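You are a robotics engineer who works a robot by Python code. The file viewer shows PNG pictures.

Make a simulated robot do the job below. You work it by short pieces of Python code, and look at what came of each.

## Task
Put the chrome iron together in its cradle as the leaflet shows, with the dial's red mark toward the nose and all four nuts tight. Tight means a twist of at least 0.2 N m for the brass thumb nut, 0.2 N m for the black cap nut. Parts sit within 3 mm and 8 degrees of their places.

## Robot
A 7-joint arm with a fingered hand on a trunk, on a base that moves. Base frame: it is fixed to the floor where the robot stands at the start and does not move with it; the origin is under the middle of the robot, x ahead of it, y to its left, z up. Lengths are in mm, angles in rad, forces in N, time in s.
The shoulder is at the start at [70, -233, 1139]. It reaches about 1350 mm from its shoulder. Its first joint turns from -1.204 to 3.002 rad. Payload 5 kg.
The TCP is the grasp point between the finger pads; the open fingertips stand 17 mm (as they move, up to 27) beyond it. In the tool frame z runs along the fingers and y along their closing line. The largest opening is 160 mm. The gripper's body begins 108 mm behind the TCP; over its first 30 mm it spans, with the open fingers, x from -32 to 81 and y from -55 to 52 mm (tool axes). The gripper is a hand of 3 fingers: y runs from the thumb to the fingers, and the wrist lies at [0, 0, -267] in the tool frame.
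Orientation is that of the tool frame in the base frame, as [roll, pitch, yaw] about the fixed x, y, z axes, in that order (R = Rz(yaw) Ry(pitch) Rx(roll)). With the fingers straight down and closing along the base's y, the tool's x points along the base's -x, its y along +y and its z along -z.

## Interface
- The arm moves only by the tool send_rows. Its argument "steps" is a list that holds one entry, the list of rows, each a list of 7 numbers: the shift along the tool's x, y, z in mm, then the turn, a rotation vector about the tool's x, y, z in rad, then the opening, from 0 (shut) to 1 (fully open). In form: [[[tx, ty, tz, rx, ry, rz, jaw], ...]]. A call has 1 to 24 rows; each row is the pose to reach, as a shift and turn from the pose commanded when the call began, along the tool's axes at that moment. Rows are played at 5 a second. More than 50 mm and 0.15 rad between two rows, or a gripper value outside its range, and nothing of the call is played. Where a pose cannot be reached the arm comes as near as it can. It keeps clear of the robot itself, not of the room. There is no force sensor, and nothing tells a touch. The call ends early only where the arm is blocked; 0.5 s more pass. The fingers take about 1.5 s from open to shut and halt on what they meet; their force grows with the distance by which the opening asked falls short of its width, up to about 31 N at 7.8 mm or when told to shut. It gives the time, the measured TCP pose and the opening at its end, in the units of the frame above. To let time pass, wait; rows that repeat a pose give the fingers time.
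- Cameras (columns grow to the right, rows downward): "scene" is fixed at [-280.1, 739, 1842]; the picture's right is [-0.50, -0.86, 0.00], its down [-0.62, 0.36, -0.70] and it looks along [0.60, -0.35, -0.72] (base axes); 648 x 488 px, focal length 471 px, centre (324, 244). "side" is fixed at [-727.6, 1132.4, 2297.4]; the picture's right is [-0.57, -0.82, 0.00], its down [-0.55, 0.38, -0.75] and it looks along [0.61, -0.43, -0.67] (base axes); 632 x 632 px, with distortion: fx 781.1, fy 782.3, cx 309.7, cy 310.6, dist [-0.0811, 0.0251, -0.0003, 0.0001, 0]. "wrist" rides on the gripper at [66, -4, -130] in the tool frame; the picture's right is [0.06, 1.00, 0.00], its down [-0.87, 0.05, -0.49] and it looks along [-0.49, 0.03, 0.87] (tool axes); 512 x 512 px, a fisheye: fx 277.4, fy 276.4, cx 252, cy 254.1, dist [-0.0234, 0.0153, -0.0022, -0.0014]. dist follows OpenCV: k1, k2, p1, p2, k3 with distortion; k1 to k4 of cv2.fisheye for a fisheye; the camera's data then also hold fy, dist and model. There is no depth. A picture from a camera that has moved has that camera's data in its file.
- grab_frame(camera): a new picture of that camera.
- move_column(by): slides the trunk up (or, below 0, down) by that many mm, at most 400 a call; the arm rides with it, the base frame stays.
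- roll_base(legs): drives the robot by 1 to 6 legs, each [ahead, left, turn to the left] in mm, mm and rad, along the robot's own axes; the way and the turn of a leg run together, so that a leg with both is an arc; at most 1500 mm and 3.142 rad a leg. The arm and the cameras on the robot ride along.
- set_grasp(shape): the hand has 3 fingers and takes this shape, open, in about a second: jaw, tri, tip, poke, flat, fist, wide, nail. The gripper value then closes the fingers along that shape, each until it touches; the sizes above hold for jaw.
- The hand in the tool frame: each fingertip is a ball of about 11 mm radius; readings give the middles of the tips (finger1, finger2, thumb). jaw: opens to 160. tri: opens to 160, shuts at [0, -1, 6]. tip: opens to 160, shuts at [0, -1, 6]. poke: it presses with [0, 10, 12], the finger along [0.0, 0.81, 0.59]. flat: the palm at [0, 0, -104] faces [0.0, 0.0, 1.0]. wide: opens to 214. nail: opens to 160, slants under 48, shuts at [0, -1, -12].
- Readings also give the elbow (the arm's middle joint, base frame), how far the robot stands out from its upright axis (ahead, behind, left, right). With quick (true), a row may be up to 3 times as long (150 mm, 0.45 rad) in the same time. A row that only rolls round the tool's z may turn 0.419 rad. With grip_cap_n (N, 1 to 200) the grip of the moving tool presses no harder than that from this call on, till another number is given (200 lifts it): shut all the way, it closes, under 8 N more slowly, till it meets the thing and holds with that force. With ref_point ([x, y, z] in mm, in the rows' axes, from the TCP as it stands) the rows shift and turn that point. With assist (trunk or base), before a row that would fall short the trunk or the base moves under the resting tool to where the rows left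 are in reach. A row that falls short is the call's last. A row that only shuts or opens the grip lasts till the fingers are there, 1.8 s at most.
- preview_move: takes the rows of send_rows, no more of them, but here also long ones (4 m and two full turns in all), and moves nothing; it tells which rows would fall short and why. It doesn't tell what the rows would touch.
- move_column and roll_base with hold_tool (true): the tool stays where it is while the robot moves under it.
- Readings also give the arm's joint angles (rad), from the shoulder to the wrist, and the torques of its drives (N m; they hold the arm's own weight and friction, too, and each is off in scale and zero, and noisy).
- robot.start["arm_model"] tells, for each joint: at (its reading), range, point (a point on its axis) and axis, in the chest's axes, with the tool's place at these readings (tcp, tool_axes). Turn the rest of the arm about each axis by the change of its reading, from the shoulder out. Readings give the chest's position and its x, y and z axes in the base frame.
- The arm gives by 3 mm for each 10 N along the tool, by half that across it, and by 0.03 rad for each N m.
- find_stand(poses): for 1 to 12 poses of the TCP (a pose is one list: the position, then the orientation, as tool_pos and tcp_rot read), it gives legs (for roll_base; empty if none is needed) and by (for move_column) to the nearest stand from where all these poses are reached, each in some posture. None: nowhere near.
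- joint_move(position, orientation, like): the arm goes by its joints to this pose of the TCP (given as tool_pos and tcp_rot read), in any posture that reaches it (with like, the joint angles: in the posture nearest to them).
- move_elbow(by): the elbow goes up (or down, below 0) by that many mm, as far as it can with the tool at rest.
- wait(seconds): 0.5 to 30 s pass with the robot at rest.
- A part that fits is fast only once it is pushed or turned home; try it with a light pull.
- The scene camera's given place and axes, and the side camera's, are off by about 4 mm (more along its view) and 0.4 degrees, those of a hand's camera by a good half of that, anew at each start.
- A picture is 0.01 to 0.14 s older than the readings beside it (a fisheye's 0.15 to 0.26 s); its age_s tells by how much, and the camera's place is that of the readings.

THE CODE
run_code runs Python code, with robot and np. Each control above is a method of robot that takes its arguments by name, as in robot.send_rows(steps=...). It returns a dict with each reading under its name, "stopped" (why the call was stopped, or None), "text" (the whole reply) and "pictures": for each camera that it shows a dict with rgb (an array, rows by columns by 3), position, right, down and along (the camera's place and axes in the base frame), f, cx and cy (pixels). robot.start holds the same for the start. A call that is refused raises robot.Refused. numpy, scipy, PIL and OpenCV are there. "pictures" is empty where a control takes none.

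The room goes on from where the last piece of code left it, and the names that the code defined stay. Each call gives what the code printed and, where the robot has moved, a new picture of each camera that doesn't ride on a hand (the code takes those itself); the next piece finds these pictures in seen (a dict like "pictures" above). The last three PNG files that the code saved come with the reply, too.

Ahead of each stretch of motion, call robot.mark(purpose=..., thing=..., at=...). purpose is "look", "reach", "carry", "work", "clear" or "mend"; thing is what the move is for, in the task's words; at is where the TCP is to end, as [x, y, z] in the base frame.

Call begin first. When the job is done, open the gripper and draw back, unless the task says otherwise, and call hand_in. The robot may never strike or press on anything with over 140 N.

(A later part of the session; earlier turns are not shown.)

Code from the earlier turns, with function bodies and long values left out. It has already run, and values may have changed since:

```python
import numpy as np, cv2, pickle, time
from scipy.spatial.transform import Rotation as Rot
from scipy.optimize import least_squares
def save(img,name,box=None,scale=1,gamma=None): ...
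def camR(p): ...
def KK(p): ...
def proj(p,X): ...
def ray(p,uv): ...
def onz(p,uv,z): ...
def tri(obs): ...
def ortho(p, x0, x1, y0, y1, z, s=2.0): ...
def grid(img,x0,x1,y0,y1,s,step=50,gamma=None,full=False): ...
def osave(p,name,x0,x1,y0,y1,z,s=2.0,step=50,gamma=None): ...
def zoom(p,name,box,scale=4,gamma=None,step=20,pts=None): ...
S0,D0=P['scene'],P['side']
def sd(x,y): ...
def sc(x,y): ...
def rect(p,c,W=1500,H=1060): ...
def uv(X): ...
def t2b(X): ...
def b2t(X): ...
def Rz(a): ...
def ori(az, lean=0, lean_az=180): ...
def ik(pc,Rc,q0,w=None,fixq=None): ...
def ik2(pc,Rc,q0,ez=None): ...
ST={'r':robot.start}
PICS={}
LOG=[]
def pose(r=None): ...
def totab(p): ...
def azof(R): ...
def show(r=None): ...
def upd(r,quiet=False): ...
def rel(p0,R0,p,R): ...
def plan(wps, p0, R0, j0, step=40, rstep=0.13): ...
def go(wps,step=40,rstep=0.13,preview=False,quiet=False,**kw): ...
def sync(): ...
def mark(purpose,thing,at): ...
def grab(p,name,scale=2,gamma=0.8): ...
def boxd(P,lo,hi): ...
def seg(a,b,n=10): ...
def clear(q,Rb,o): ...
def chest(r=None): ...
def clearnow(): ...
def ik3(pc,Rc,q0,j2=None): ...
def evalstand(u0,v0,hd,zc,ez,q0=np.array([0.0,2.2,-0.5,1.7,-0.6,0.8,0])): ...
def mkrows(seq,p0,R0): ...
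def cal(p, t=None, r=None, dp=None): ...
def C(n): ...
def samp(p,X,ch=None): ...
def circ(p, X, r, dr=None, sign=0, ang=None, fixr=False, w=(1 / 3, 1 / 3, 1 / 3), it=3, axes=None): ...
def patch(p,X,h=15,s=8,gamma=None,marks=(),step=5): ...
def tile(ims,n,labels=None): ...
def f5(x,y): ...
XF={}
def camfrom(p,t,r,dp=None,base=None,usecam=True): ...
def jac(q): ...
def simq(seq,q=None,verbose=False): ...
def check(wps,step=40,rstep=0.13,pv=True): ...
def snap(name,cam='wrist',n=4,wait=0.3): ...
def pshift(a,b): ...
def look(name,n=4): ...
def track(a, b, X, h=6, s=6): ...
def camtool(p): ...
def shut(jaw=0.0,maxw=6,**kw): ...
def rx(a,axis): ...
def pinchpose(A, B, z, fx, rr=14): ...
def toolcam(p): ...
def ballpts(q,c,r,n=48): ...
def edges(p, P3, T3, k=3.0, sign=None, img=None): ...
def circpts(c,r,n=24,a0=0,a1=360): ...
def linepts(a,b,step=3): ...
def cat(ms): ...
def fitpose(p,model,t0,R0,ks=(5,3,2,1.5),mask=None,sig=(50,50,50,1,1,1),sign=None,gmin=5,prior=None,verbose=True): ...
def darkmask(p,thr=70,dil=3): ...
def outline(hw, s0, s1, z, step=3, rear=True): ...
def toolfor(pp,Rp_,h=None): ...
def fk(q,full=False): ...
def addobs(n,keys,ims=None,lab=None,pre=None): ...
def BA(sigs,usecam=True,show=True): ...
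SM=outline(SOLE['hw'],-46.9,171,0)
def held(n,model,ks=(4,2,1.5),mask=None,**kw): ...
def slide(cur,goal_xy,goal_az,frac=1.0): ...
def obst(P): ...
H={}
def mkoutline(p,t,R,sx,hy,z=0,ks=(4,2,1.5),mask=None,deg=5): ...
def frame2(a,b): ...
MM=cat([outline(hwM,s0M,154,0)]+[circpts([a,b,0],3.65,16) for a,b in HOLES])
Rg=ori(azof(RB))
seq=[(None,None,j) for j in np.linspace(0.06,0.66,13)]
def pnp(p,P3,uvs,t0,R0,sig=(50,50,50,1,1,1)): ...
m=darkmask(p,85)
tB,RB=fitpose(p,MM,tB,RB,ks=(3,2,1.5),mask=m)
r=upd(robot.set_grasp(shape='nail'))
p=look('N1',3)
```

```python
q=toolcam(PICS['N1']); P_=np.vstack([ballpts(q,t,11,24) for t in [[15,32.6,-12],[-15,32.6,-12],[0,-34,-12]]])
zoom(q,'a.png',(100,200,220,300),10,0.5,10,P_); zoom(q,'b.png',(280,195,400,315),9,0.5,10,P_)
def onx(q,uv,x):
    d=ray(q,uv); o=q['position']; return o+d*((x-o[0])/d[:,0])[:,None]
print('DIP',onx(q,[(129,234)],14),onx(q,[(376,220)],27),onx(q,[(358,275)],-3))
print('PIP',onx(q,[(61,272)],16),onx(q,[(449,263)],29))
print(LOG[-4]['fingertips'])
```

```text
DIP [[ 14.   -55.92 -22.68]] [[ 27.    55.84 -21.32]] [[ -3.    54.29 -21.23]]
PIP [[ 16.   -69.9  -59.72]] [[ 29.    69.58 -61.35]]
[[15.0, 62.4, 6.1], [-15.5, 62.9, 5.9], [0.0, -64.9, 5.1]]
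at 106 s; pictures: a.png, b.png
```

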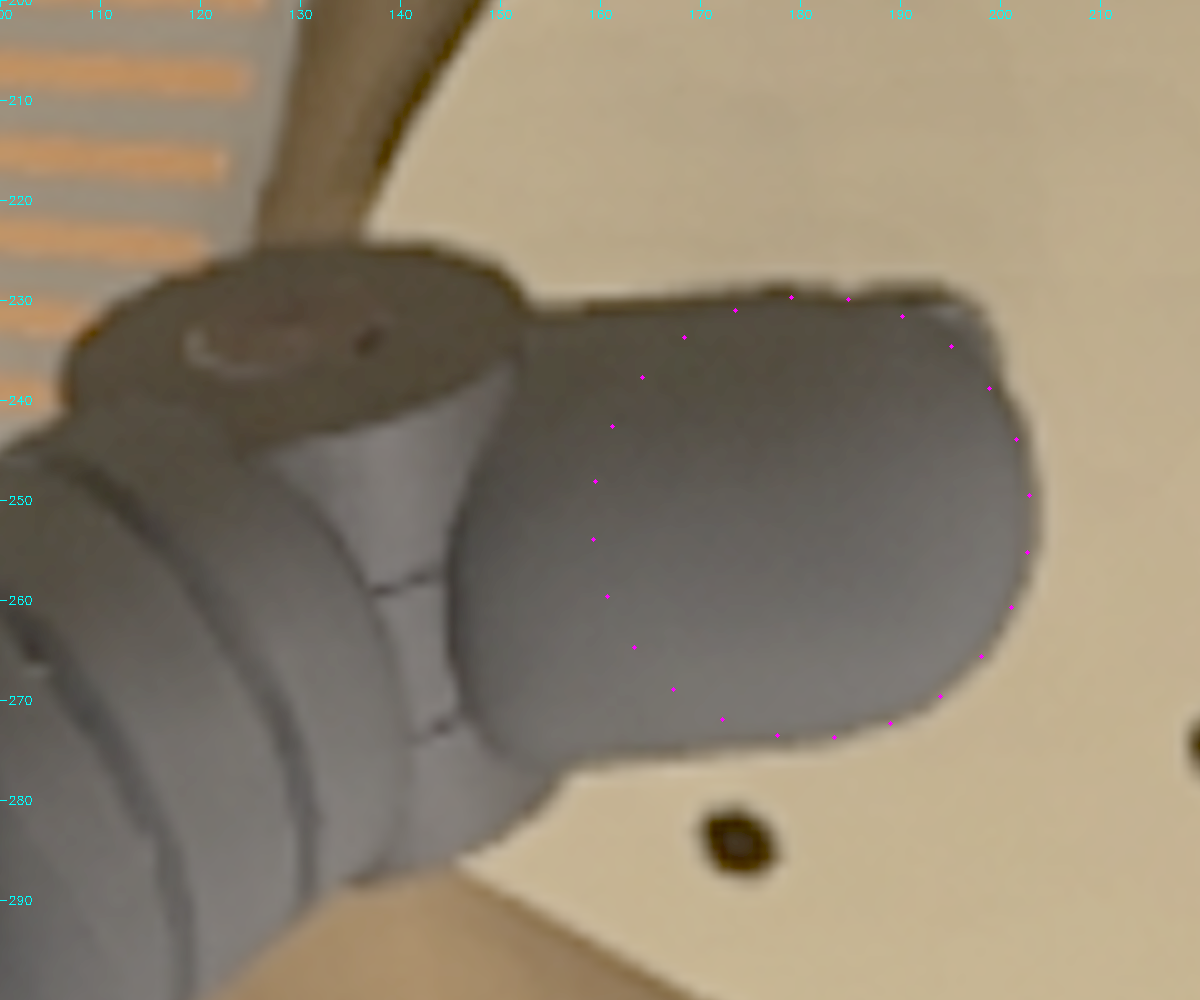

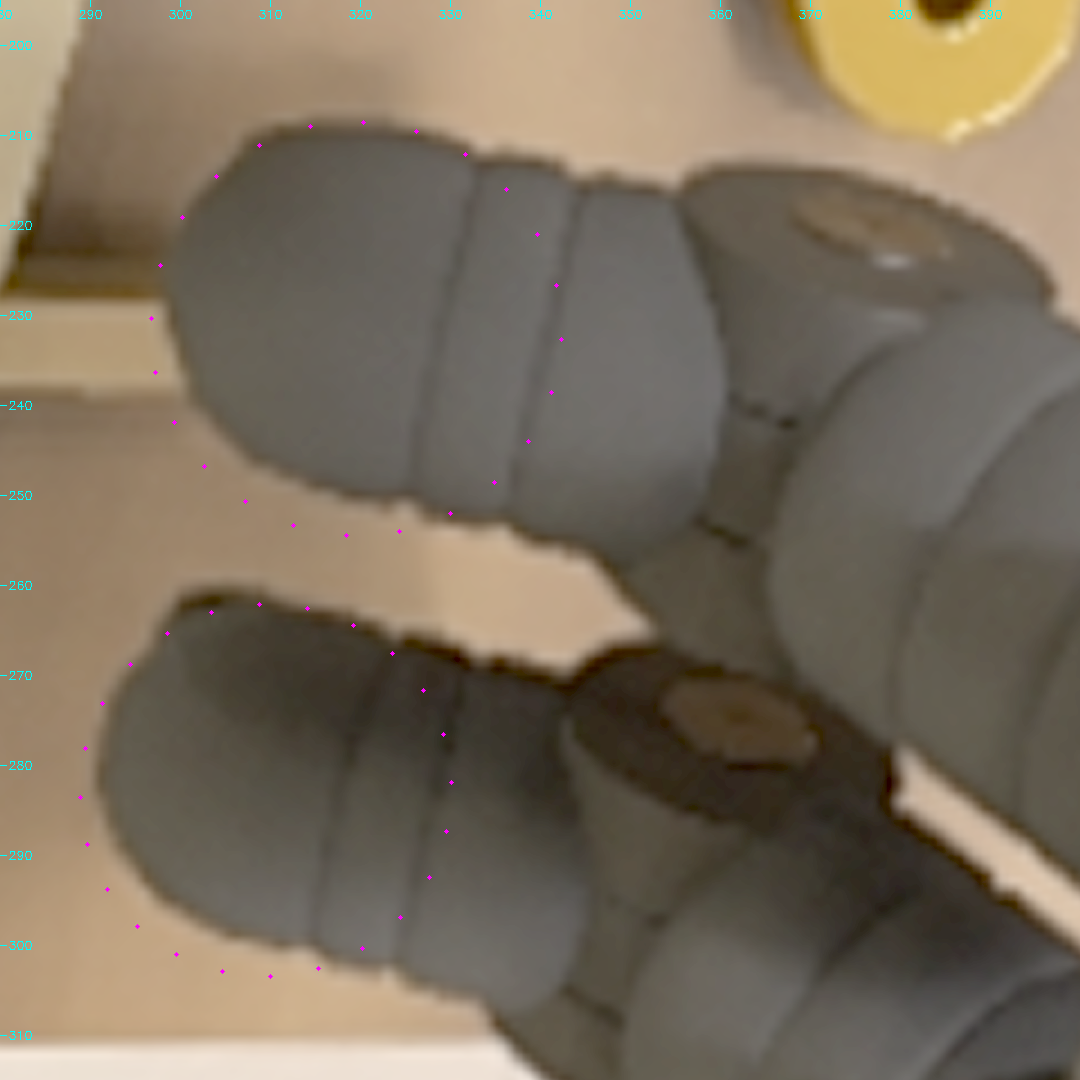

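```python
for n in('A9','A10','B1'):
    q=toolcam(PICS[n]); t,R=fitpose(q,SM,[-2.45,-45.58,76],Rot.from_euler('xyz',[179.67,-0.36,96.02],degrees=True).as_matrix(),ks=(6,3,2,1.5),mask=darkmask(q))
    print(n,[ (t+R@[s_,0,70]).round(1) for s_ in(0,106)])
for r in LOG:
    if 50<r['clock']<65: print(r['clock'],r['opening'],r['fingertips'])
q=toolcam(PICS['N1'])
for z in(-2,0,2): print(z,onz(q,[(197.5,230.5),(299.5,262),(308,211)],z))
# table height from the element's holes in several views
for n in('M1','M4'):
    p=C(n); a=circ(p,[680.5,463.5,801],3.8,dr=2,sign=0)[0]; b=circ(p,[652.8,493.4,801],3.8,dr=2,sign=0)[0]; c=circ(p,[708.5,493.2,801],3.8,dr=2,sign=0)[0]; print(n,a,b,c); H[n]=[(p,proj(p,x_)[0]) for x_ in(a,b,c)]
print([tri([a,b]) for a,b in zip(H['M1'],H['M4'])])
```

```text
fit n 131/175 med 0.20 px [ -0.93 -46.04  76.26] rpy [179.82  -0.17  95.94]
A9 [array([ -0.7, -45.8,   6.3]), array([-11.7,  59.6,   6.6])]
   fit n 131/175 med 0.20 px [ -0.95 -46.02  76.22] rpy [179.82  -0.15  95.93]
A10 [array([ -0.8, -45.8,   6.2]), array([-11.7,  59.6,   6.5])]
   fit n 106/175 med 0.16 px [ -2.18 -47.23  79.75] rpy [176.13   0.7   94.39]
B1 [array([  2.6, -47.7,   9.9]), array([-5.5, 58. ,  8.6])]
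51.1 128.4 [[14.4, 75.4, 6.1], [-15.6, 75.7, 5.6], [0.0, -75.3, 4.6]]
52.4 103.0 [[14.9, 56.3, 5.7], [-15.2, 64.2, 5.7], [-0.5, -68.8, 5.1]]
53.0 96.7 [[15.5, 47.2, 6.2], [-15.2, 64.2, 5.7], [-0.5, -68.8, 5.1]]
53.5 91.6 [[15.0, 39.9, 5.9], [-15.2, 64.2, 5.7], [-0.5, -68.8, 5.1]]
54.0 88.3 [[15.3, 33.2, 5.6], [-15.2, 64.2, 5.7], [-0.5, -68.8, 5.1]]
54.5 84.4 [[14.7, 24.6, 5.6], [-15.2, 64.2, 5.7], [-0.5, -68.8, 5.1]]
55.0 80.5 [[14.6, 17.9, 6.4], [-15.2, 64.2, 5.7], [-0.5, -68.8, 5.1]]
55.5 76.6 [[14.9, 9.8, 6.0], [-15.2, 64.2, 5.7], [-0.5, -68.8, 5.1]]
56.6 69.7 [[15.7, -12.6, -3.2], [-15.5, 69.2, 5.9], [0.8, -56.1, 5.1]]
57.1 69.7 [[15.7, -12.6, -3.2], [-15.5, 69.2, 5.9], [0.8, -56.1, 5.1]]
57.6 69.7 [[15.7, -12.6, -3.2], [-15.5, 69.2, 5.9], [0.8, -56.1, 5.1]]
62.9 69.7 [[15.7, -12.6, -3.2], [-15.5, 69.2, 5.9], [0.8, -56.1, 5.1]]
63.4 69.7 [[15.7, -12.6, -3.2], [-15.5, 69.2, 5.9], [0.8, -56.1, 5.1]]
64.5 32.8 [[15.7, -12.6, -3.2], [-14.5, 32.1, 4.2], [-0.4, -26.8, 0.9]]
-2 [[  7.32 -27.13  -2.  ]
 [ -8.4   27.64  -2.  ]
 [ 21.31  27.85  -2.  ]]
0 [[  6.38 -27.51   0.  ]
 [ -9.58  28.12   0.  ]
 [ 20.59  28.34   0.  ]]
2 [[  5.44 -27.88   2.  ]
 [-10.76  28.61   2.  ]
 [ 19.87  28.83   2.  ]]
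M1 [681.13 463.4  801.  ] [653.42 493.43 801.  ] [709.43 493.19 801.  ]
M4 [680.98 463.69 801.  ] [653.56 492.43 801.  ] [708.6  494.51 801.  ]
[(array([680.89, 463.57, 801.24]), [[0.06, 0.14], [-0.07, -0.19]]), (array([654.19, 492.99, 799.74]), [[-0.02, -0.52], [0.01, 0.7]]), (array([697.98, 493.13, 814.29]), [[-0.07, 0.58], [0.1, -0.79]])]
at 106 s; pictures: none, as the robot has not moved
```

```python
def side(p,a,b,z0,z1,s=12,h=None):
    # picture of the vertical plane through a->b (xy), z from z1 (top) to z0
    a=np.array(a,float); b=np.array(b,float); L=np.linalg.norm(b-a); ts=(np.arange(int(L*s))+.5)/s; zs=z1-(np.arange(int((z1-z0)*s))+.5)/s
    G=np.zeros((len(zs),len(ts),3)); G[...,:2]=a+(ts[:,None]/L)*(b-a); G[...,2]=zs[:,None]
    uv=proj(p,G.reshape(-1,3)).reshape(G.shape[:2]+(2,)).astype(np.float32)
    o=np.ascontiguousarray((255*(cv2.remap(p['rgb'],uv[...,0],uv[...,1],cv2.INTER_CUBIC)/255.)**0.6).astype(np.uint8))
    for z in range(int(np.ceil(z0/2)*2),int(z1),2):
        r=int((z1-z)*s); cv2.line(o,(0,r),(8,r),(0,255,255),1); cv2.putText(o,str(z),(10,r+4),0,0.35,(0,255,255),1)
    return o
def edgeon(p,a,b,z,k=3,sign=None):
    M=linepts(np.r_[a,z],np.r_[b,z],1.5); E,n,g,_=edges(p,*M,k,sign); Q=onz(p,E[g>4],z)[:,:2]; c=Q.mean(0); d=np.linalg.svd(Q-c)[2][0]
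    return [c+d*((np.array(x)-c)@d) for x in(a,b)]
ims=[]
p=C('B4'); ab=edgeon(p,(523.5,150),(524.5,185),805.6,2); print(ab); ims.append(side(p,*ab,790,815))
p=C('A3'); d=XF['blu2'][:2]-XF['blu1'][:2]; d/=np.linalg.norm(d); n_=np.array([d[1],-d[0]]); ab=edgeon(p,XF['blu1'][:2]+7.5*n_,XF['blu2'][:2]+7.5*n_,811.7,3); print(ab); ims.append(side(p,*ab,790,815))
p=C('A7'); ab=edgeon(p,(440,100),(475,100.3),810.1,2); print(ab); ims.append(side(p,*ab,790,815))
p=C('M2'); ims.append(side(p,(634,470),(634,500),790,815))
p=C('A2'); ims.append(side(p,(649.7,-5),(649.7,-30),790,815))
save(tile(ims,3,['press','blue','cradle','elem','stick']),'a.png')
```

```text
[array([521.94, 150.06]), array([523.19, 185.05])]
[array([465.61, -15.98]), array([492.96,   0.57])]
[array([440.  ,  97.66]), array([475.  ,  97.73])]
at 106 s; pictures: a.png
```

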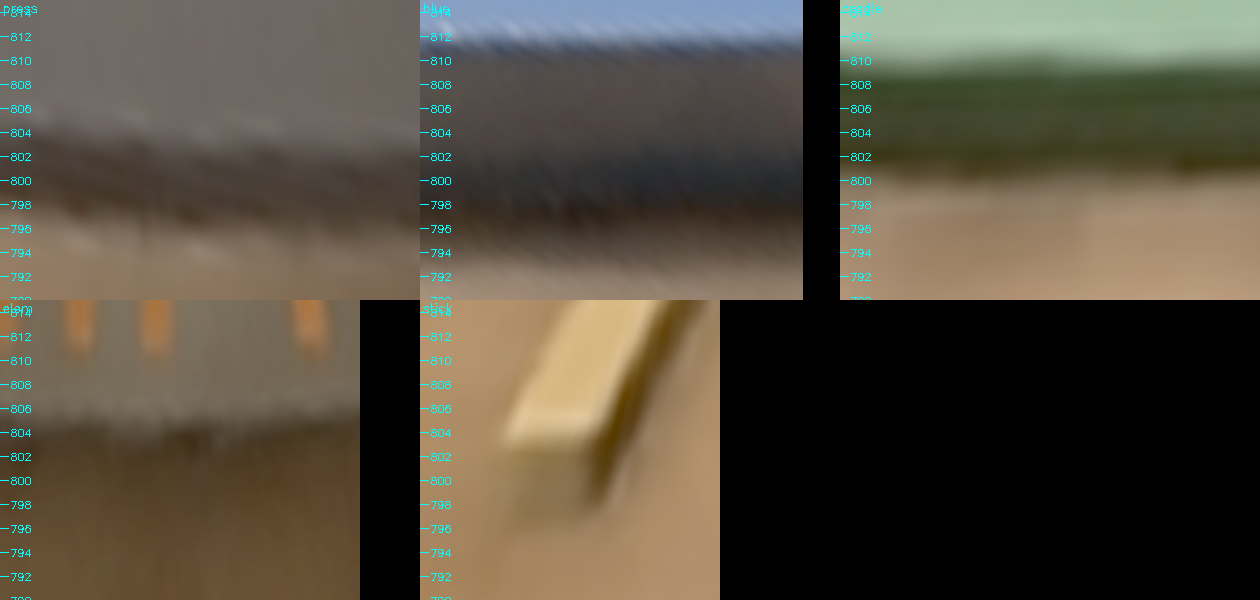

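```python
TB=799.0
cen=tB+RB@[(155-16.5)/2,0,0]; azg=azof(RB)-90; print(cen,azg)
mark('mend','mica sheet',[cen[0],cen[1],815])
r=upd(robot.set_grasp(shape='wide')); print(r['fingertips'],r['opening']); ST['jaw']=1.0
W=[([577,552,860],ori(208),0.92),([cen[0],cen[1],845],ori(azg),0.835)]
if check(W,rstep=0.147):
    go(W,rstep=0.147); print(ST['r']['fingertips']); clearnow()
    p=look('M5'); grab(p,'a.png',gamma=0.7); print(ST['r']['fingertips'],ST['r']['opening'])
    p=C('M5'); tB,RB=fitpose(p,MM,tB,RB,ks=(4,2,1.5),mask=darkmask(p,85))
```

```text
[588.09 550.83 807.84] 147.69688670798783
t 107.0 p [566.62 550.23 850.6 ] az 268.15 z [-0.001, -0.002, -1.0] open 175.6 stop None
   q [-0.703, 2.471, 0.557, 1.609, -1.164, 0.618, 0.119] elb [ 412.  146. 1311.] chest z 987.5 tq [46.35, 20.67, 14.62, -10.92, 0.0, -0.13, 0.12]
[[15.1, 112.6, -9.2], [-15.5, 113.3, -9.3], [-0.2, -114.7, -11.6]] 175.6
sim: end q [-0.84  2.38  0.8   1.52 -1.38  0.51  2.1 ] elb [ 454.  139. 1246.] min clear {'wrist': 24, 'j5': 39, 'fore': 15, 'hand': 34, 'rack': 662} err 0.0
16 rows: every row is in reach
t 110.8 p [588.32 549.75 844.1 ] az 147.59 z [0.004, 0.002, -1.0] open 181.5 stop None
   q [-0.787, 2.414, 0.689, 1.541, -1.288, 0.553, 2.135] elb [ 435.  143. 1277.] chest z 987.9 tq [46.63, 20.21, 15.26, -9.71, 0.12, 0.07, 0.2]
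   meas-cmd [ 0.23 -1.08 -0.9 ] [ 0.11 -0.21 -0.1 ]
[[14.9, 98.5, 1.6], [-15.2, 98.9, 0.9], [0.3, -97.1, 0.3]]
   clearance {'wrist': 25, 'j5': 35, 'fore': 17, 'hand': 35, 'rack': 661} wrist [ 586.  549. 1111.] j5 [ 535.  549. 1190.]
[[14.6, 99.0, 2.1], [-14.6, 98.0, 2.1], [0.2, -99.4, -0.1]] 177.2
   fit n 204/204 med 0.16 px [625.38 609.15 806.19] rpy [   0.27   -0.21 -122.3 ]
at 111 s; pictures: scene, side, a.png
```

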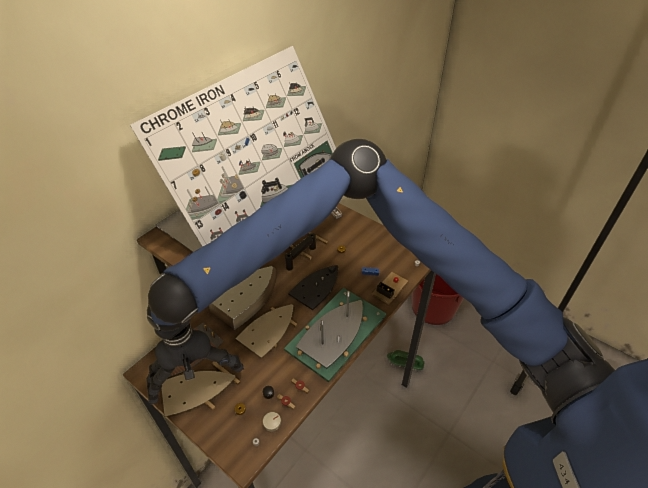

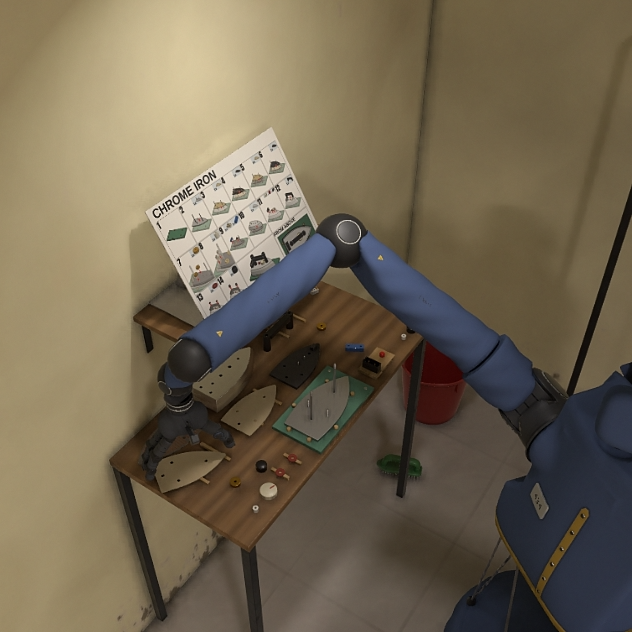

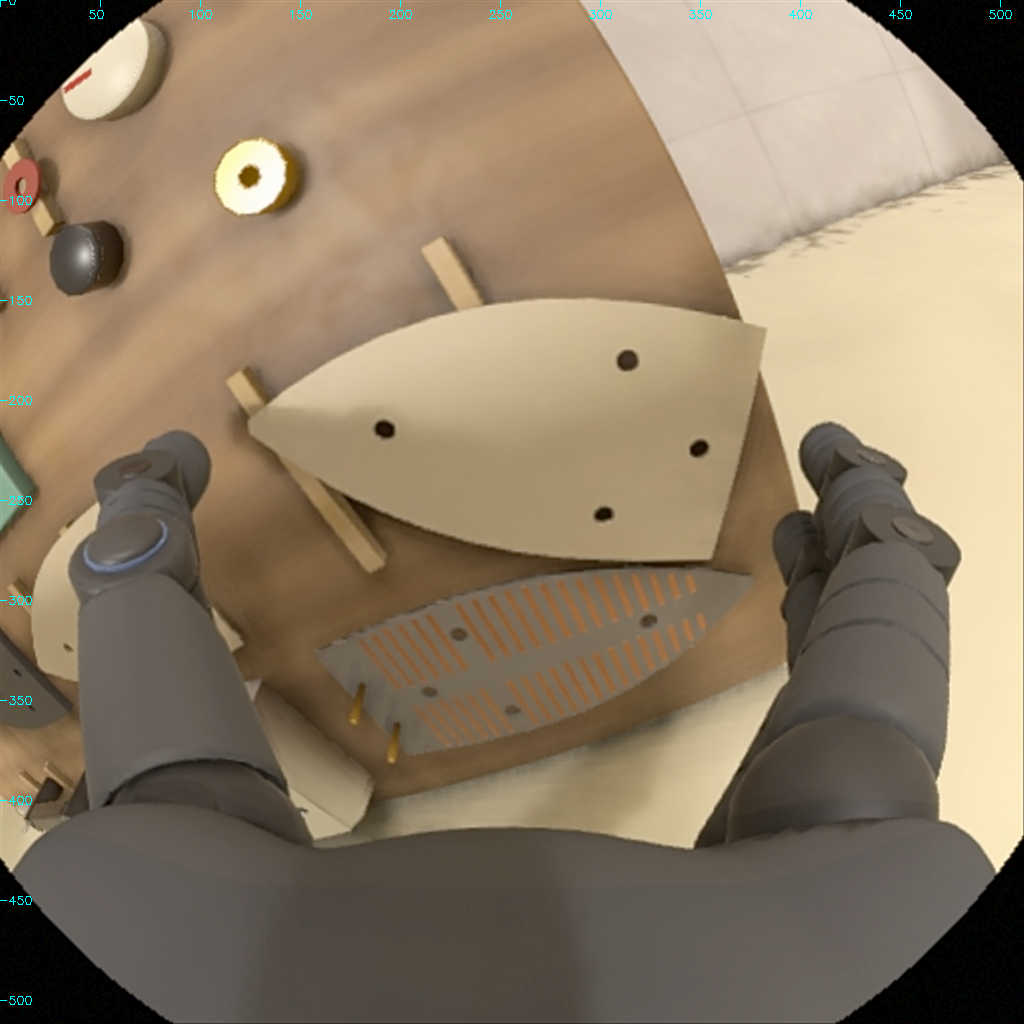

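```python
cen=tB+RB@[(155-16.5)/2,0,0]; Rg=ori(azof(RB)-90)@Rot.from_euler('x',-0.4,degrees=True).as_matrix()
print((Rg@np.array([[0,95,3.7],[0,-96,2.3]]).T)[2])
pg=np.r_[cen[:2],813.2]+Rg@[0,0.5,0]
go([(pg+[0,0,7],Rg,None,13),(pg,None,None,3.5)]); print(ST['r']['fingertips'])
shut(0.0,grip_cap_n=8)
p=snap('M6',wait=0,n=2); HOLD=dict(t=p['tR'].T@(tB-p['tp']),R=p['tR'].T@RB); q=held('M6',MM); zoom(q,'a.png',(50,120,460,320),3.2,0.7)
```

```text
[-3.04 -2.97]
t 112.4 p [588.68 550.69 811.8 ] az 147.82 z [0.002, 0.003, -1.0] open 179.4 stop None
   q [-0.82, 2.403, 0.686, 1.559, -1.251, 0.524, 2.155] elb [ 441.  143. 1261.] chest z 987.9 tq [47.26, 19.49, 15.61, -9.02, 0.04, -0.25, 0.18]
   meas-cmd [ 0.04 -0.35 -1.4 ] [-0.16  0.1   0.12]
[[15.4, 100.2, 1.3], [-15.1, 100.2, 0.4], [0.0, -102.0, -1.1]]
   shut [166.6, 162.5, 159.2, 159.2] [[14.6, 92.0, 4.9], [-14.3, 91.8, 4.2], [0.0, -97.1, 2.3]] tq [44.8, 19.42, 13.8, -8.46, -0.02, 0.07, 0.22]
   fit n 187/204 med 0.20 px [ 0.32 67.39  8.07] rpy [-179.94    0.47  -90.09]
at 115 s; pictures: scene, side, a.png
```

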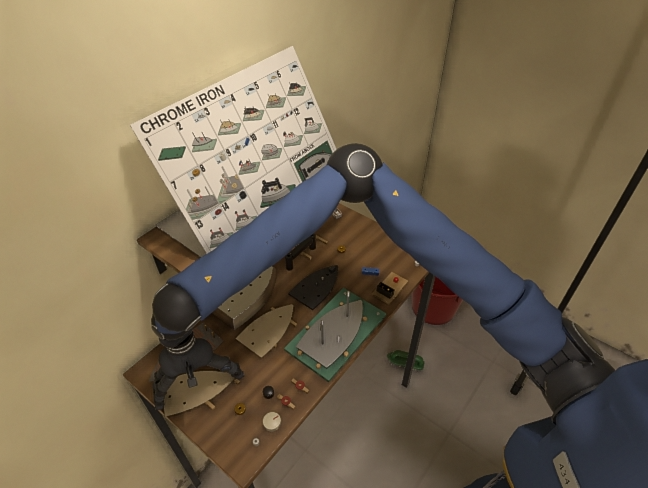

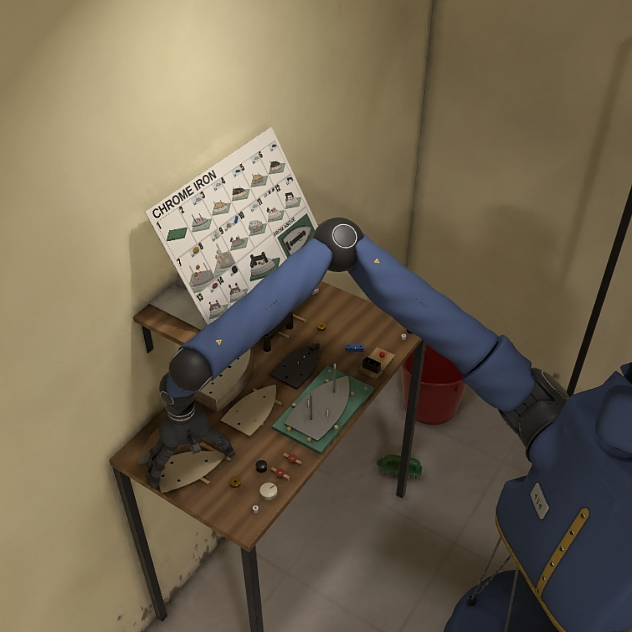

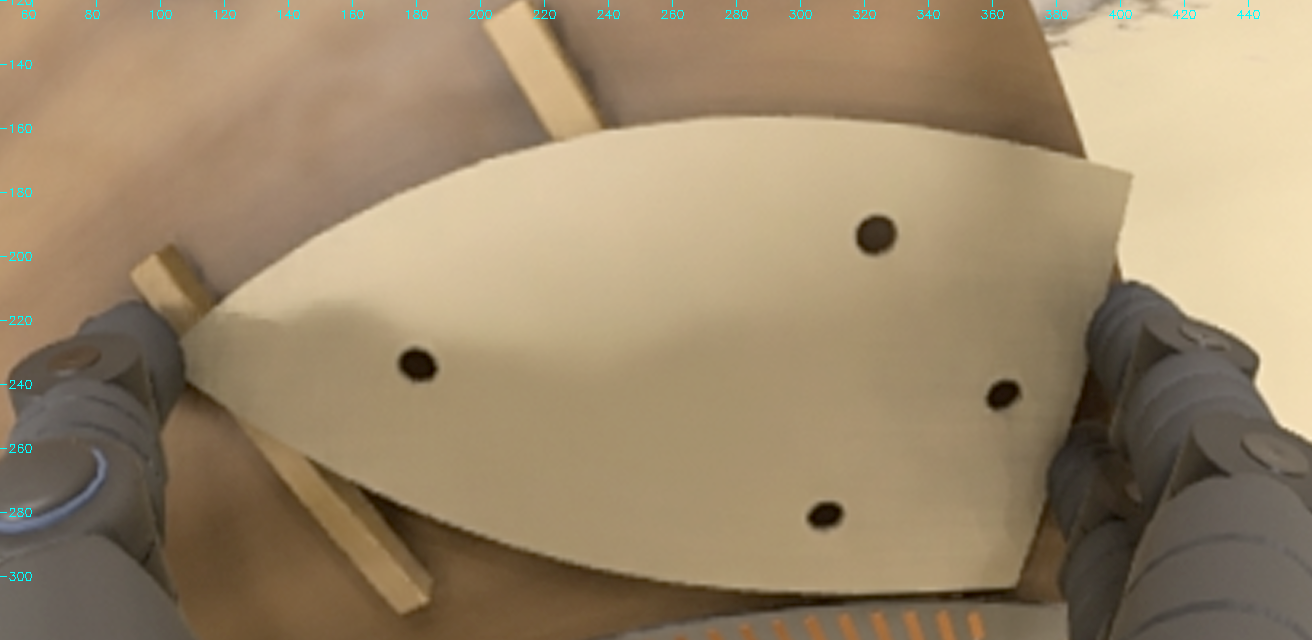

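```python
mark('carry','mica sheet',[427,212,930])
c0=ST['cp'].copy()
go([(c0+[0,0,2],None,None,0.5),(c0+[0,0,10],None,None,2)]); print(ST['r']['fingertips'])
p=look('M7',2); q=held('M7',MM,ks=(8,4,2,1.5)); zoom(q,'a.png',(50,120,460,320),3.2,0.7); print(ST['r']['fingertips'],ST['r']['opening'])
```

```text
t 116.8 p [588.11 550.59 825.9 ] az 147.82 z [-0.001, -0.005, -1.0] open 153.1 stop None
   q [-0.81, 2.416, 0.681, 1.545, -1.267, 0.546, 2.142] elb [ 438.  148. 1269.] chest z 988.0 tq [44.19, 19.28, 13.36, -8.87, 0.14, -0.17, 0.22]
   meas-cmd [-0.54 -0.45  2.7 ] [-0.62  0.26  0.12]
[[15.7, 80.7, 6.4], [-15.0, 82.9, 7.6], [0.5, -88.2, 5.4]]
   fit n 124/204 med 0.32 px [ 1.12 59.53  6.25] rpy [175.12  -1.25 -88.8 ]
[[14.4, 78.4, 8.3], [-15.1, 79.5, 6.9], [0.1, -84.8, 7.1]] 148.1
at 117 s; pictures: scene, side, a.png
```

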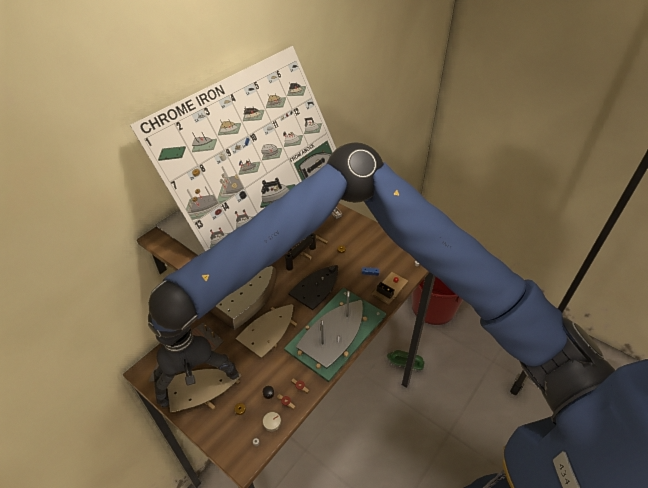

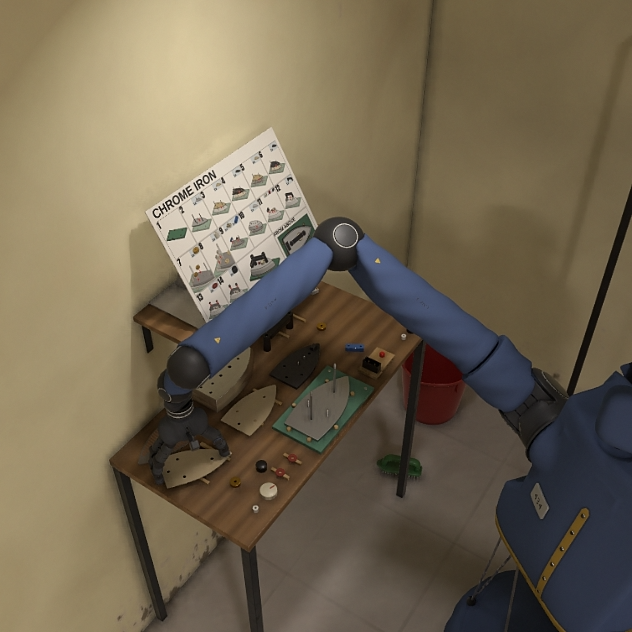

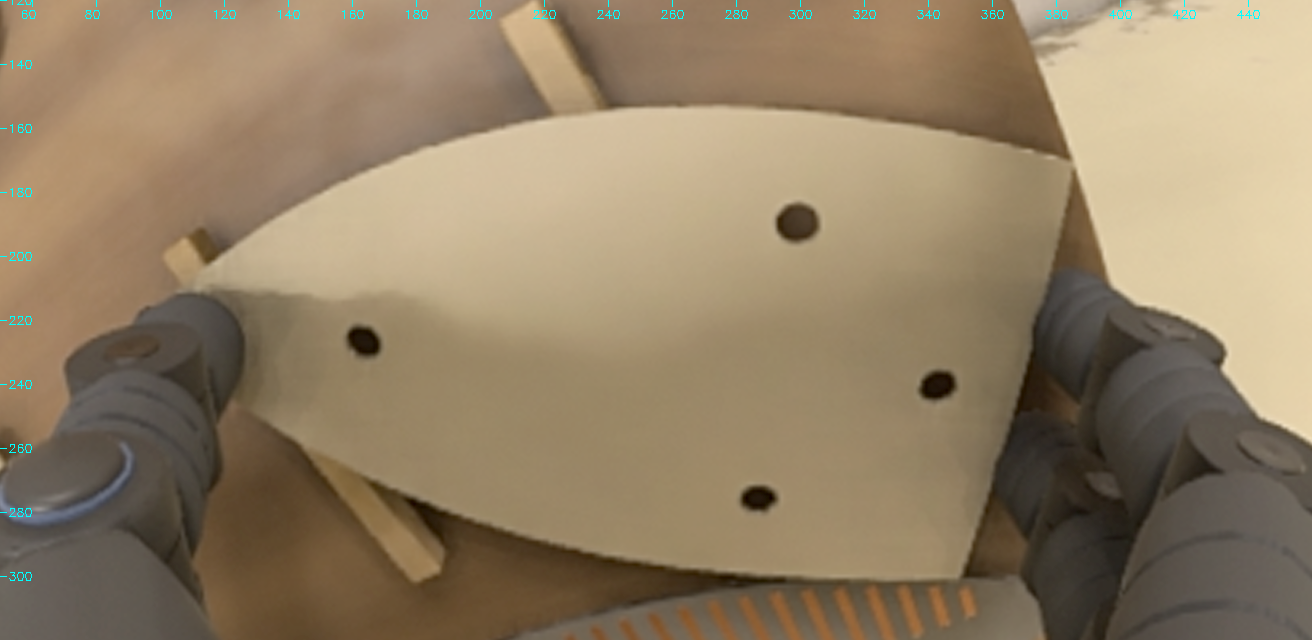

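```python
mark('mend','mica sheet',[565,563,815])
go([(c0+[0,0,7],None,0.72),(c0+[0,0,6],None,0.78),(c0+[0,0,5],None,0.83),(c0+[0,0,5],None,0.87)])
p=look('M8',3); print(ST['r']['fingertips']); p=C('M8')
t0=tB+RB@[9,0,0]
tB,RB=fitpose(p,MM,t0,RB,ks=(12,8,4,2,1.5),mask=darkmask(p,85))
zoom(p,'a.png',(50,120,460,320),3.2,0.7,pts=proj(p,MM[0]@RB.T+tB)); print(tB+RB@[155,0,0],tB+RB@[-16.5,0,0])
print(edgeon(C('M5'),(480,642),(590,642),TB,4))
```

```text
t 119.4 p [588.78 551.5  818.1 ] az 147.82 z [0.002, 0.002, -1.0] open 188.9 stop None
   q [-0.813, 2.405, 0.684, 1.557, -1.255, 0.529, 2.154] elb [ 437.  142. 1264.] chest z 987.9 tq [47.64, 19.27, 15.63, -9.39, 0.02, -0.04, 0.14]
   meas-cmd [ 0.14  0.47 -0.1 ] [-0.24  0.09  0.12]
[[15.1, 103.1, -2.6], [-14.3, 103.2, -2.2], [-0.3, -104.3, -3.5]]
   fit n 135/204 med 0.23 px [612.2  580.47 807.69] rpy [  -0.65   -2.08 -125.34]
[522.6  454.12 813.32] [621.74 593.92 807.09]
[array([480.  , 642.39]), array([590.  , 642.18])]
at 120 s; pictures: scene, side, a.png
```

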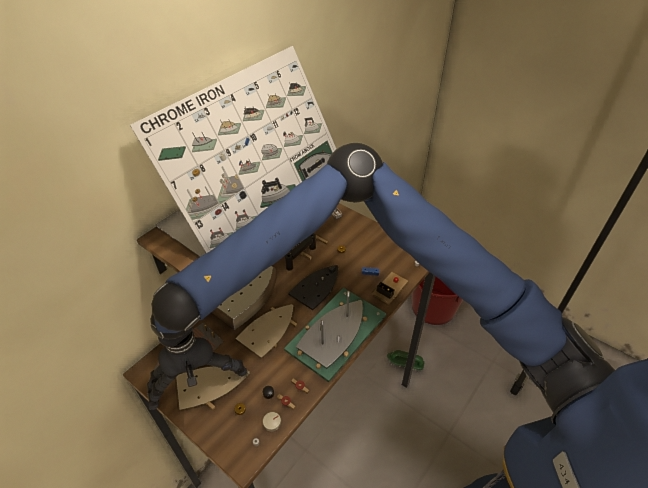

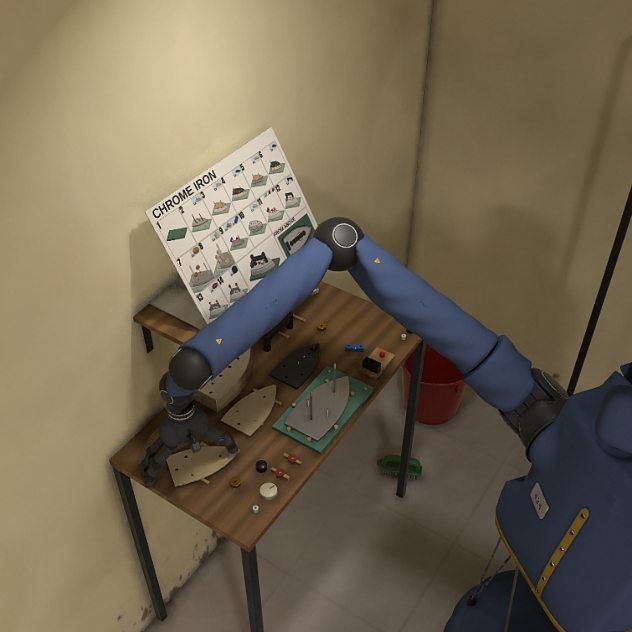

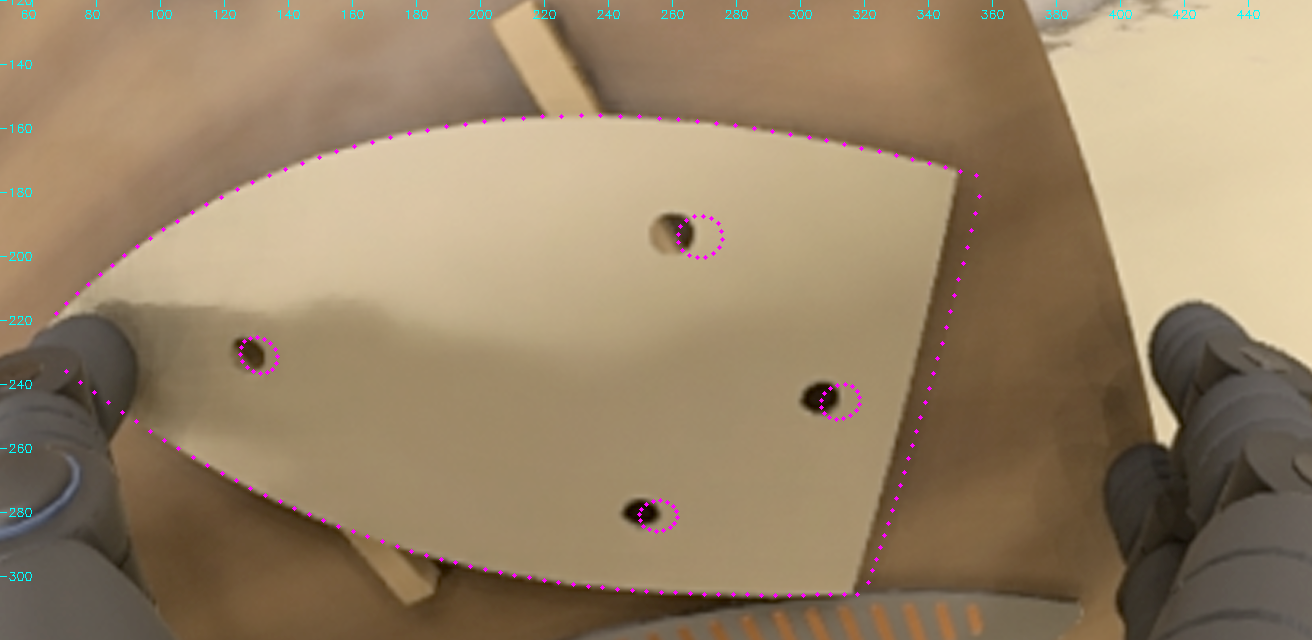

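```python
def micapnp(p,uvs,t0,R0,model=None,**kw):
    t,R=pnp(p,[[0,0,0],[106,0,0],[30,28,0],[30,-28,0]],uvs,np.array(t0,float),R0,**kw)
    return fitpose(p,MM if model is None else model,t,R,ks=(2.5,1.5),mask=darkmask(p,85),**kw)
p=C('M8'); tB,RB=micapnp(p,[(306,244),(127.5,230.5),(250.5,280),(259.5,193)],[610,578,806.3],Rz(235),sig=(50,50,1,.01,.01,1))
print(tB+RB@[155,0,0])
def nosepose(t,R,sf=132,z=802.2):
    Rg=ori(azof(R)+16.2); m=t+R@[sf,0,0]; m[2]=z
    return m-Rg@[-7.5,-0.7,0],Rg
pg,Rg=nosepose(tB,RB); print(pg,azof(Rg))
mark('mend','mica sheet',pg)
go([(ST['cp']+[0,0,35],None,None,18)],quiet=True)
r=upd(robot.set_grasp(shape='nail'),True); ST['jaw']=1.0
W=[([545,505,858],ori(200),0.6),(pg+[0,0,25],Rg,0.28)]
if check(W,rstep=0.147):
    go(W,rstep=0.147); clearnow(); p=look('M9'); print(ST['r']['fingertips']); grab(p,'a.png',gamma=0.7)
    p=C('M9'); tB,RB=fitpose(p,MM,tB,RB,ks=(4,2,1.5),mask=darkmask(p,85),sig=(50,50,1,.01,.01,1))
```

```text
fit n 197/204 med 0.16 px [609.94 577.22 807.21] rpy [   0.05   -0.15 -124.16]
[522.92 448.96 807.63]
[532.85 461.07 802.2 ] 252.044287763921
sim: end q [-0.55  2.36  0.44  1.84 -1.12  0.55  0.46] elb [ 412.   58. 1313.] min clear {'wrist': -20, 'j5': 32, 'fore': 25, 'hand': -10, 'rack': 636} err 0.0
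14 rows: every row is in reach
STOPPED clock: 124.3
tool_pos: [314.8, 687.9, 854.6]
tcp_rot: [-3.135, -0.003, -2.527]
opening: 73.6
shape: nail
fingertips: [[15.4, 47.3, 6.3], [-15.2, 47.4, 6.0], [0.3, -47.4, 3.6]]
joint angles: [-0.674, 2.416, 0.599, 1.693, -1.22, 0.579, 1.436]
joint torques: [43.5, 20.64, 14.63, -9.56, 0.0, -0.16, 0.15]
elbow: [347.9, 257.8, 1308.9]
joints allow a turn about the tool's z of: [1.571, -4.538]
trunk travel left (down, up): [-379.0, 561.0]
robot x, y, heading: [-317.6, 65.9, 1.301]
stands out: [848.0, 280.0, 280.0, 698.0]
chest position: [-315.5, 65.5, 988.7]
chest axes: [[0.266, 0.964, -0.0043], [-0.964, 0.266, 0.0045], [0.0055, 0.003, 1.0]]
stopped in row 8: the arm was blocked; the commanded pose is now the measured one
t 124.3 p [542.26 527.51 854.6 ] az 194.01 z [-0.001, -0.007, -1.0] open 73.6 stop stopped in row 8: the arm was blocked; the commanded pose is now the measured one
   q [-0.674, 2.416, 0.599, 1.693, -1.22, 0.579, 1.436] elb [ 418.  115. 1309.] chest z 988.7 tq [43.5, 20.64, 14.63, -9.56, 0.0, -0.16, 0.15]
   meas-cmd [0. 0. 0.] [0. 0. 0.]
   clearance {'wrist': 8, 'j5': 51, 'fore': 47, 'hand': 18, 'rack': 654} wrist [ 540.  529. 1121.] j5 [ 489.  524. 1200.]
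[[15.2, 53.6, 5.9], [-15.1, 54.5, 6.7], [-0.5, -55.7, 5.4]]
   fit n 179/204 med 0.14 px [609.41 577.52 806.34] rpy [   0.3    -0.45 -124.27]
at 125 s; pictures: scene, side, a.png
```

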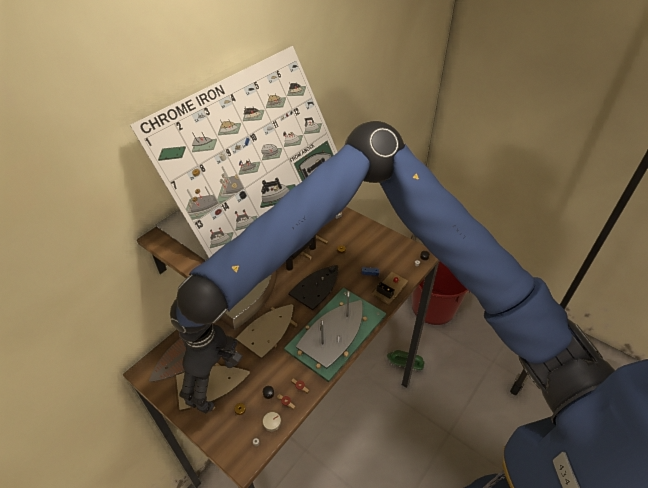

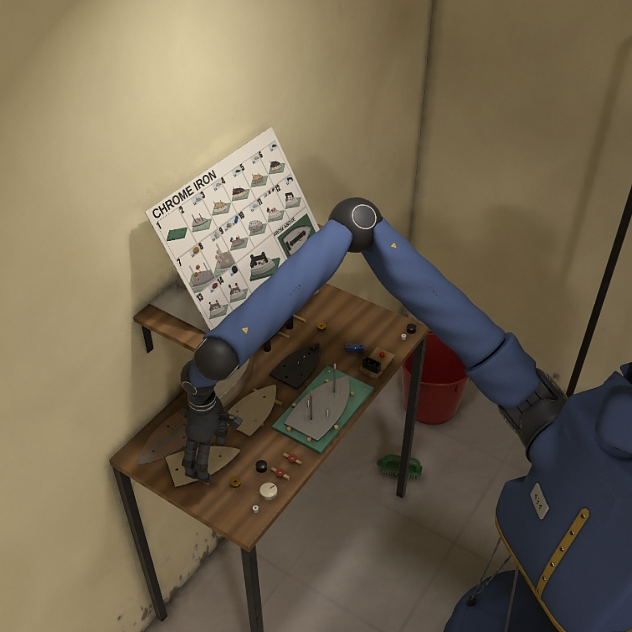

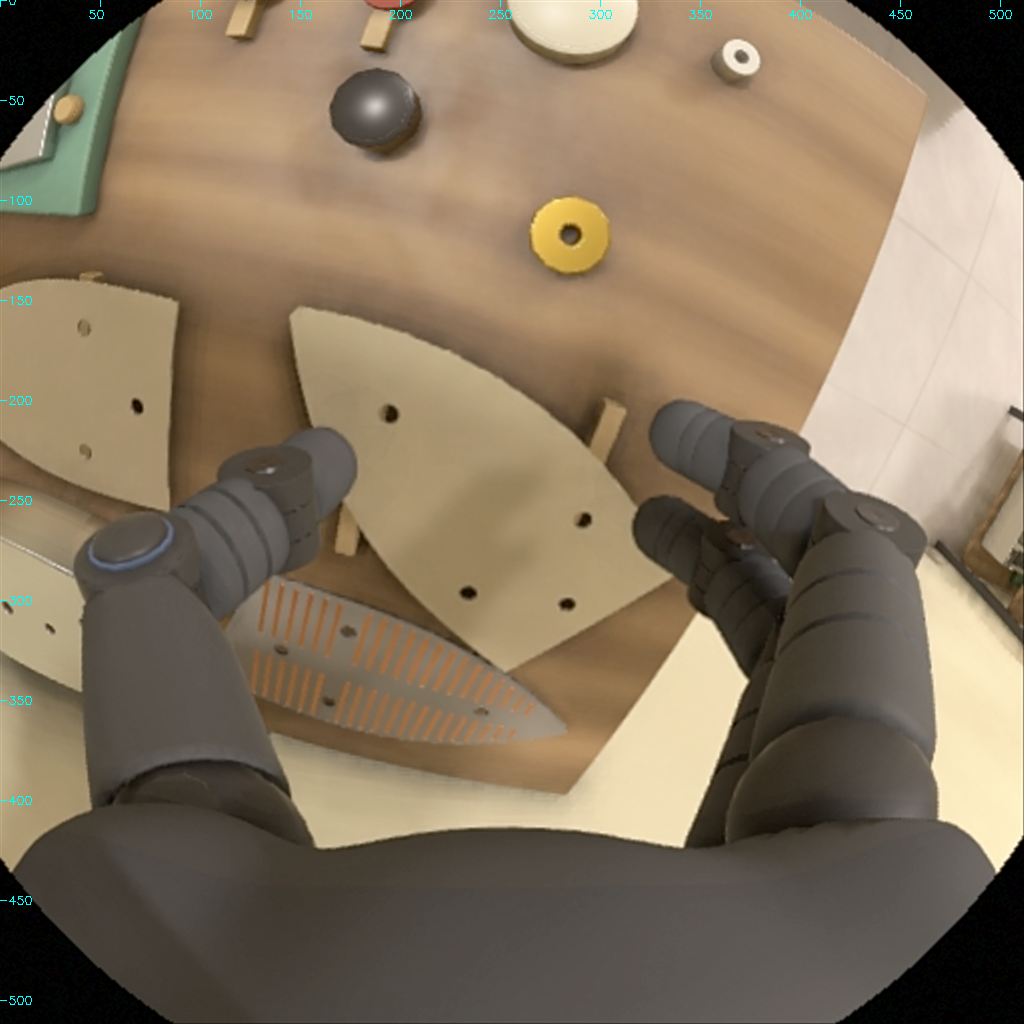

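```python
def clear(q,Rb,o):
    p,R,ps,ax=fk(q,True); ps=ps@Rb.T+o; p=Rb@p+o; R=Rb@R
    return dict(wrist=obst(ps[5][None])[0]-46,j5=obst(ps[4][None])[0]-50,fore=obst(seg(ps[3],ps[4])).min()-54,hand=obst(seg(ps[5],p-R[:,2]*200)).min()-36,
       rack=boxd(seg(ps[2],ps[3]),[-1100,-660,0],[0,-630,1700]).min()-70),ps
def check(wps,step=40,rstep=0.13,pv=True,need=6):
    seq=plan(wps,ST['cp'],ST['cR'],ST['jaw'],min(step,15),rstep); out=simq(seq)
    cm={k:int(min(o[1][k] for o in out)) for k in out[0][1]}; err=max(o[3] for o in out)
    print('sim: end q',out[-1][0],'elb',out[-1][2][3].round(),'min clear',cm,'err %.1f'%err)
    if min(cm.values())<need: print('   NOT CLEAR'); return False
    if pv:
        r=go(wps,step,rstep,preview=True); return 'every row' in r['text']
    return True
sc_=snap('Snow','scene',n=3,wait=0)
g=lambda im:cv2.cvtColor(im,cv2.COLOR_RGB2GRAY).astype(np.float32)
print('leaflet shift',cv2.phaseCorrelate(g(S0['rgb'])[90:190,150:230],g(sc_['rgb'])[90:190,150:230]))
p=C('M9'); a=C('M1')
print('cap',tri([(p,(187.5,54)),(a,(321.5,91.5))]),circ(p,[452,462,812],13,dr=4,sign=1),circ(a,[452,462,812],13,dr=4,sign=1))
zoom(p,'a.png',(140,0,330,150),6,0.7,10)
for r in LOG[-2:]: print(r['clock'],r['tool_pos'],r['joint torques'])
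```

```text
leaflet shift ((0.0032847309605443797, 0.01235644602493835), 1.0009758029282092)
cap (array([451.7 , 460.75, 815.34]), [[0.07, 0.38], [0.31, -0.09]]) (array([450.84, 458.53, 812.  ]), np.float64(13.451141163770012), 0.13514422006785137) (array([451.06, 460.52, 812.  ]), np.float64(13.965906790701428), 0.29303004253212084)
124.3 [314.8, 687.9, 854.6] [43.5, 20.64, 14.63, -9.56, 0.0, -0.16, 0.15]
124.9 [314.5, 688.2, 854.9] [43.89, 20.79, 14.56, -9.8, -0.03, -0.07, 0.19]
at 125 s; pictures: a.png
```

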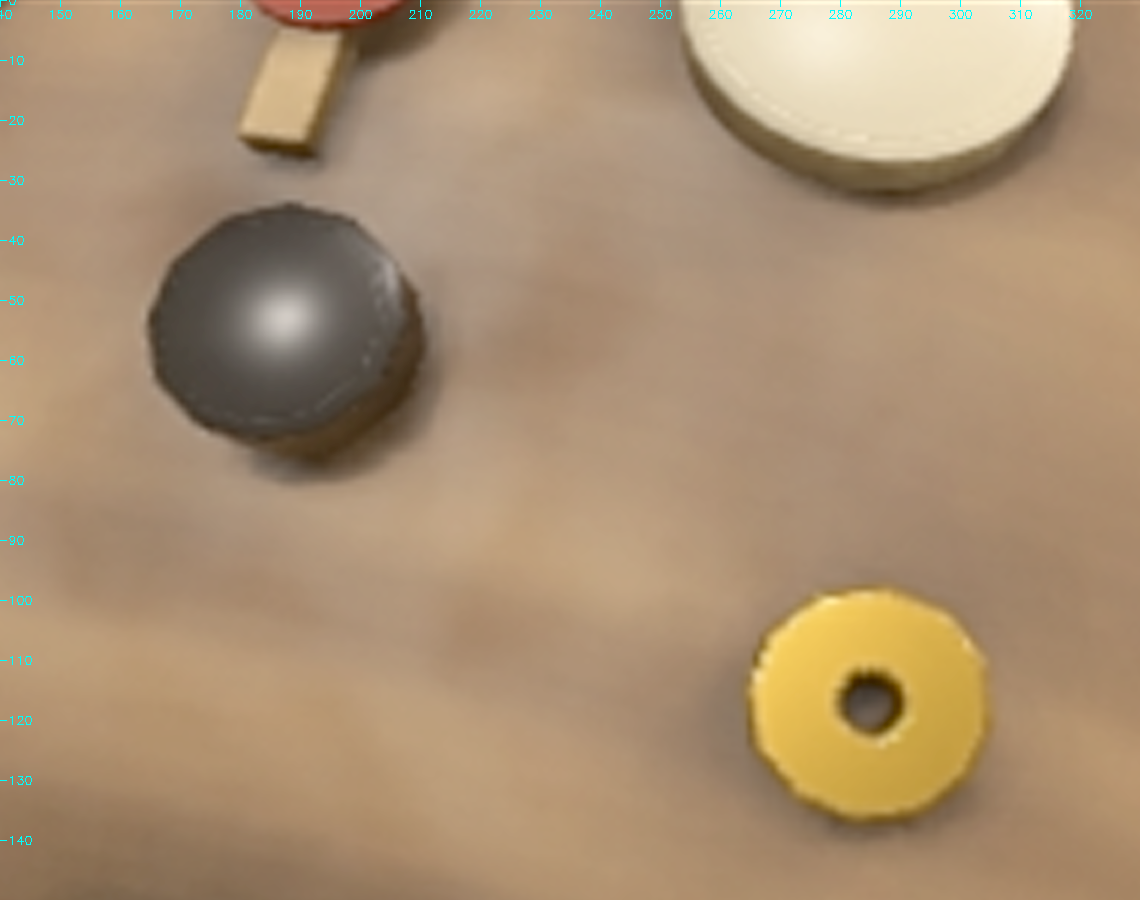

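```python
pg,Rg=nosepose(tB,RB); print(pg,azof(Rg))
W=[([497,512,850],ori(215),0.4),([500,470,832],ori(245),0.28),([518,pg[1]+1,818],Rg,0.28),(pg+[-1,0,9],Rg,0.28,8)]
if check(W,rstep=0.147,need=5):
    go(W,rstep=0.147); clearnow(); p=look('M10'); print(ST['r']['fingertips']); grab(p,'a.png',gamma=0.7)
    p=C('M10'); tB,RB=fitpose(p,MM,tB,RB,ks=(4,2,1.5),mask=darkmask(p,85),sig=(50,50,1,.01,.01,1))
    print('tips in sheet frame',(np.array(ST['r']['fingertips'])@p['tR'].T+p['tp']-tB)@RB)
```

```text
[532.09 461.53 802.2 ] 251.92591612833832
sim: end q [-0.58  2.34  0.45  1.85 -1.11  0.52  0.47] elb [ 420.   59. 1304.] min clear {'wrist': 5, 'j5': 27, 'fore': 23, 'hand': 15, 'rack': 637} err 0.0
10 rows: every row is in reach
t 127.9 p [531.7  459.09 811.5 ] az 251.71 z [0.002, -0.001, -1.0] open 46.9 stop None
   q [-0.569, 2.342, 0.44, 1.857, -1.107, 0.513, 0.48] elb [ 415.   53. 1308.] chest z 989.1 tq [38.58, 25.15, 14.49, -9.36, 0.01, -0.08, 0.08]
   meas-cmd [ 0.62 -2.44  0.3 ] [-0.05 -0.14 -0.22]
   clearance {'wrist': 8, 'j5': 29, 'fore': 25, 'hand': 18, 'rack': 636} wrist [ 530.  458. 1078.] j5 [ 483.  451. 1160.]
[[14.6, 32.9, -11.9], [-15.1, 33.0, -12.5], [-0.8, -34.8, -13.4]]
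   fit n 193/204 med 0.16 px [609.76 576.83 807.14] rpy [   0.19    0.02 -124.33]
tips in sheet frame [[164.37 -25.62  16.41]
 [135.86 -33.93  17.03]
 [130.87  35.19  17.88]]
at 128 s; pictures: scene, side, a.png
```

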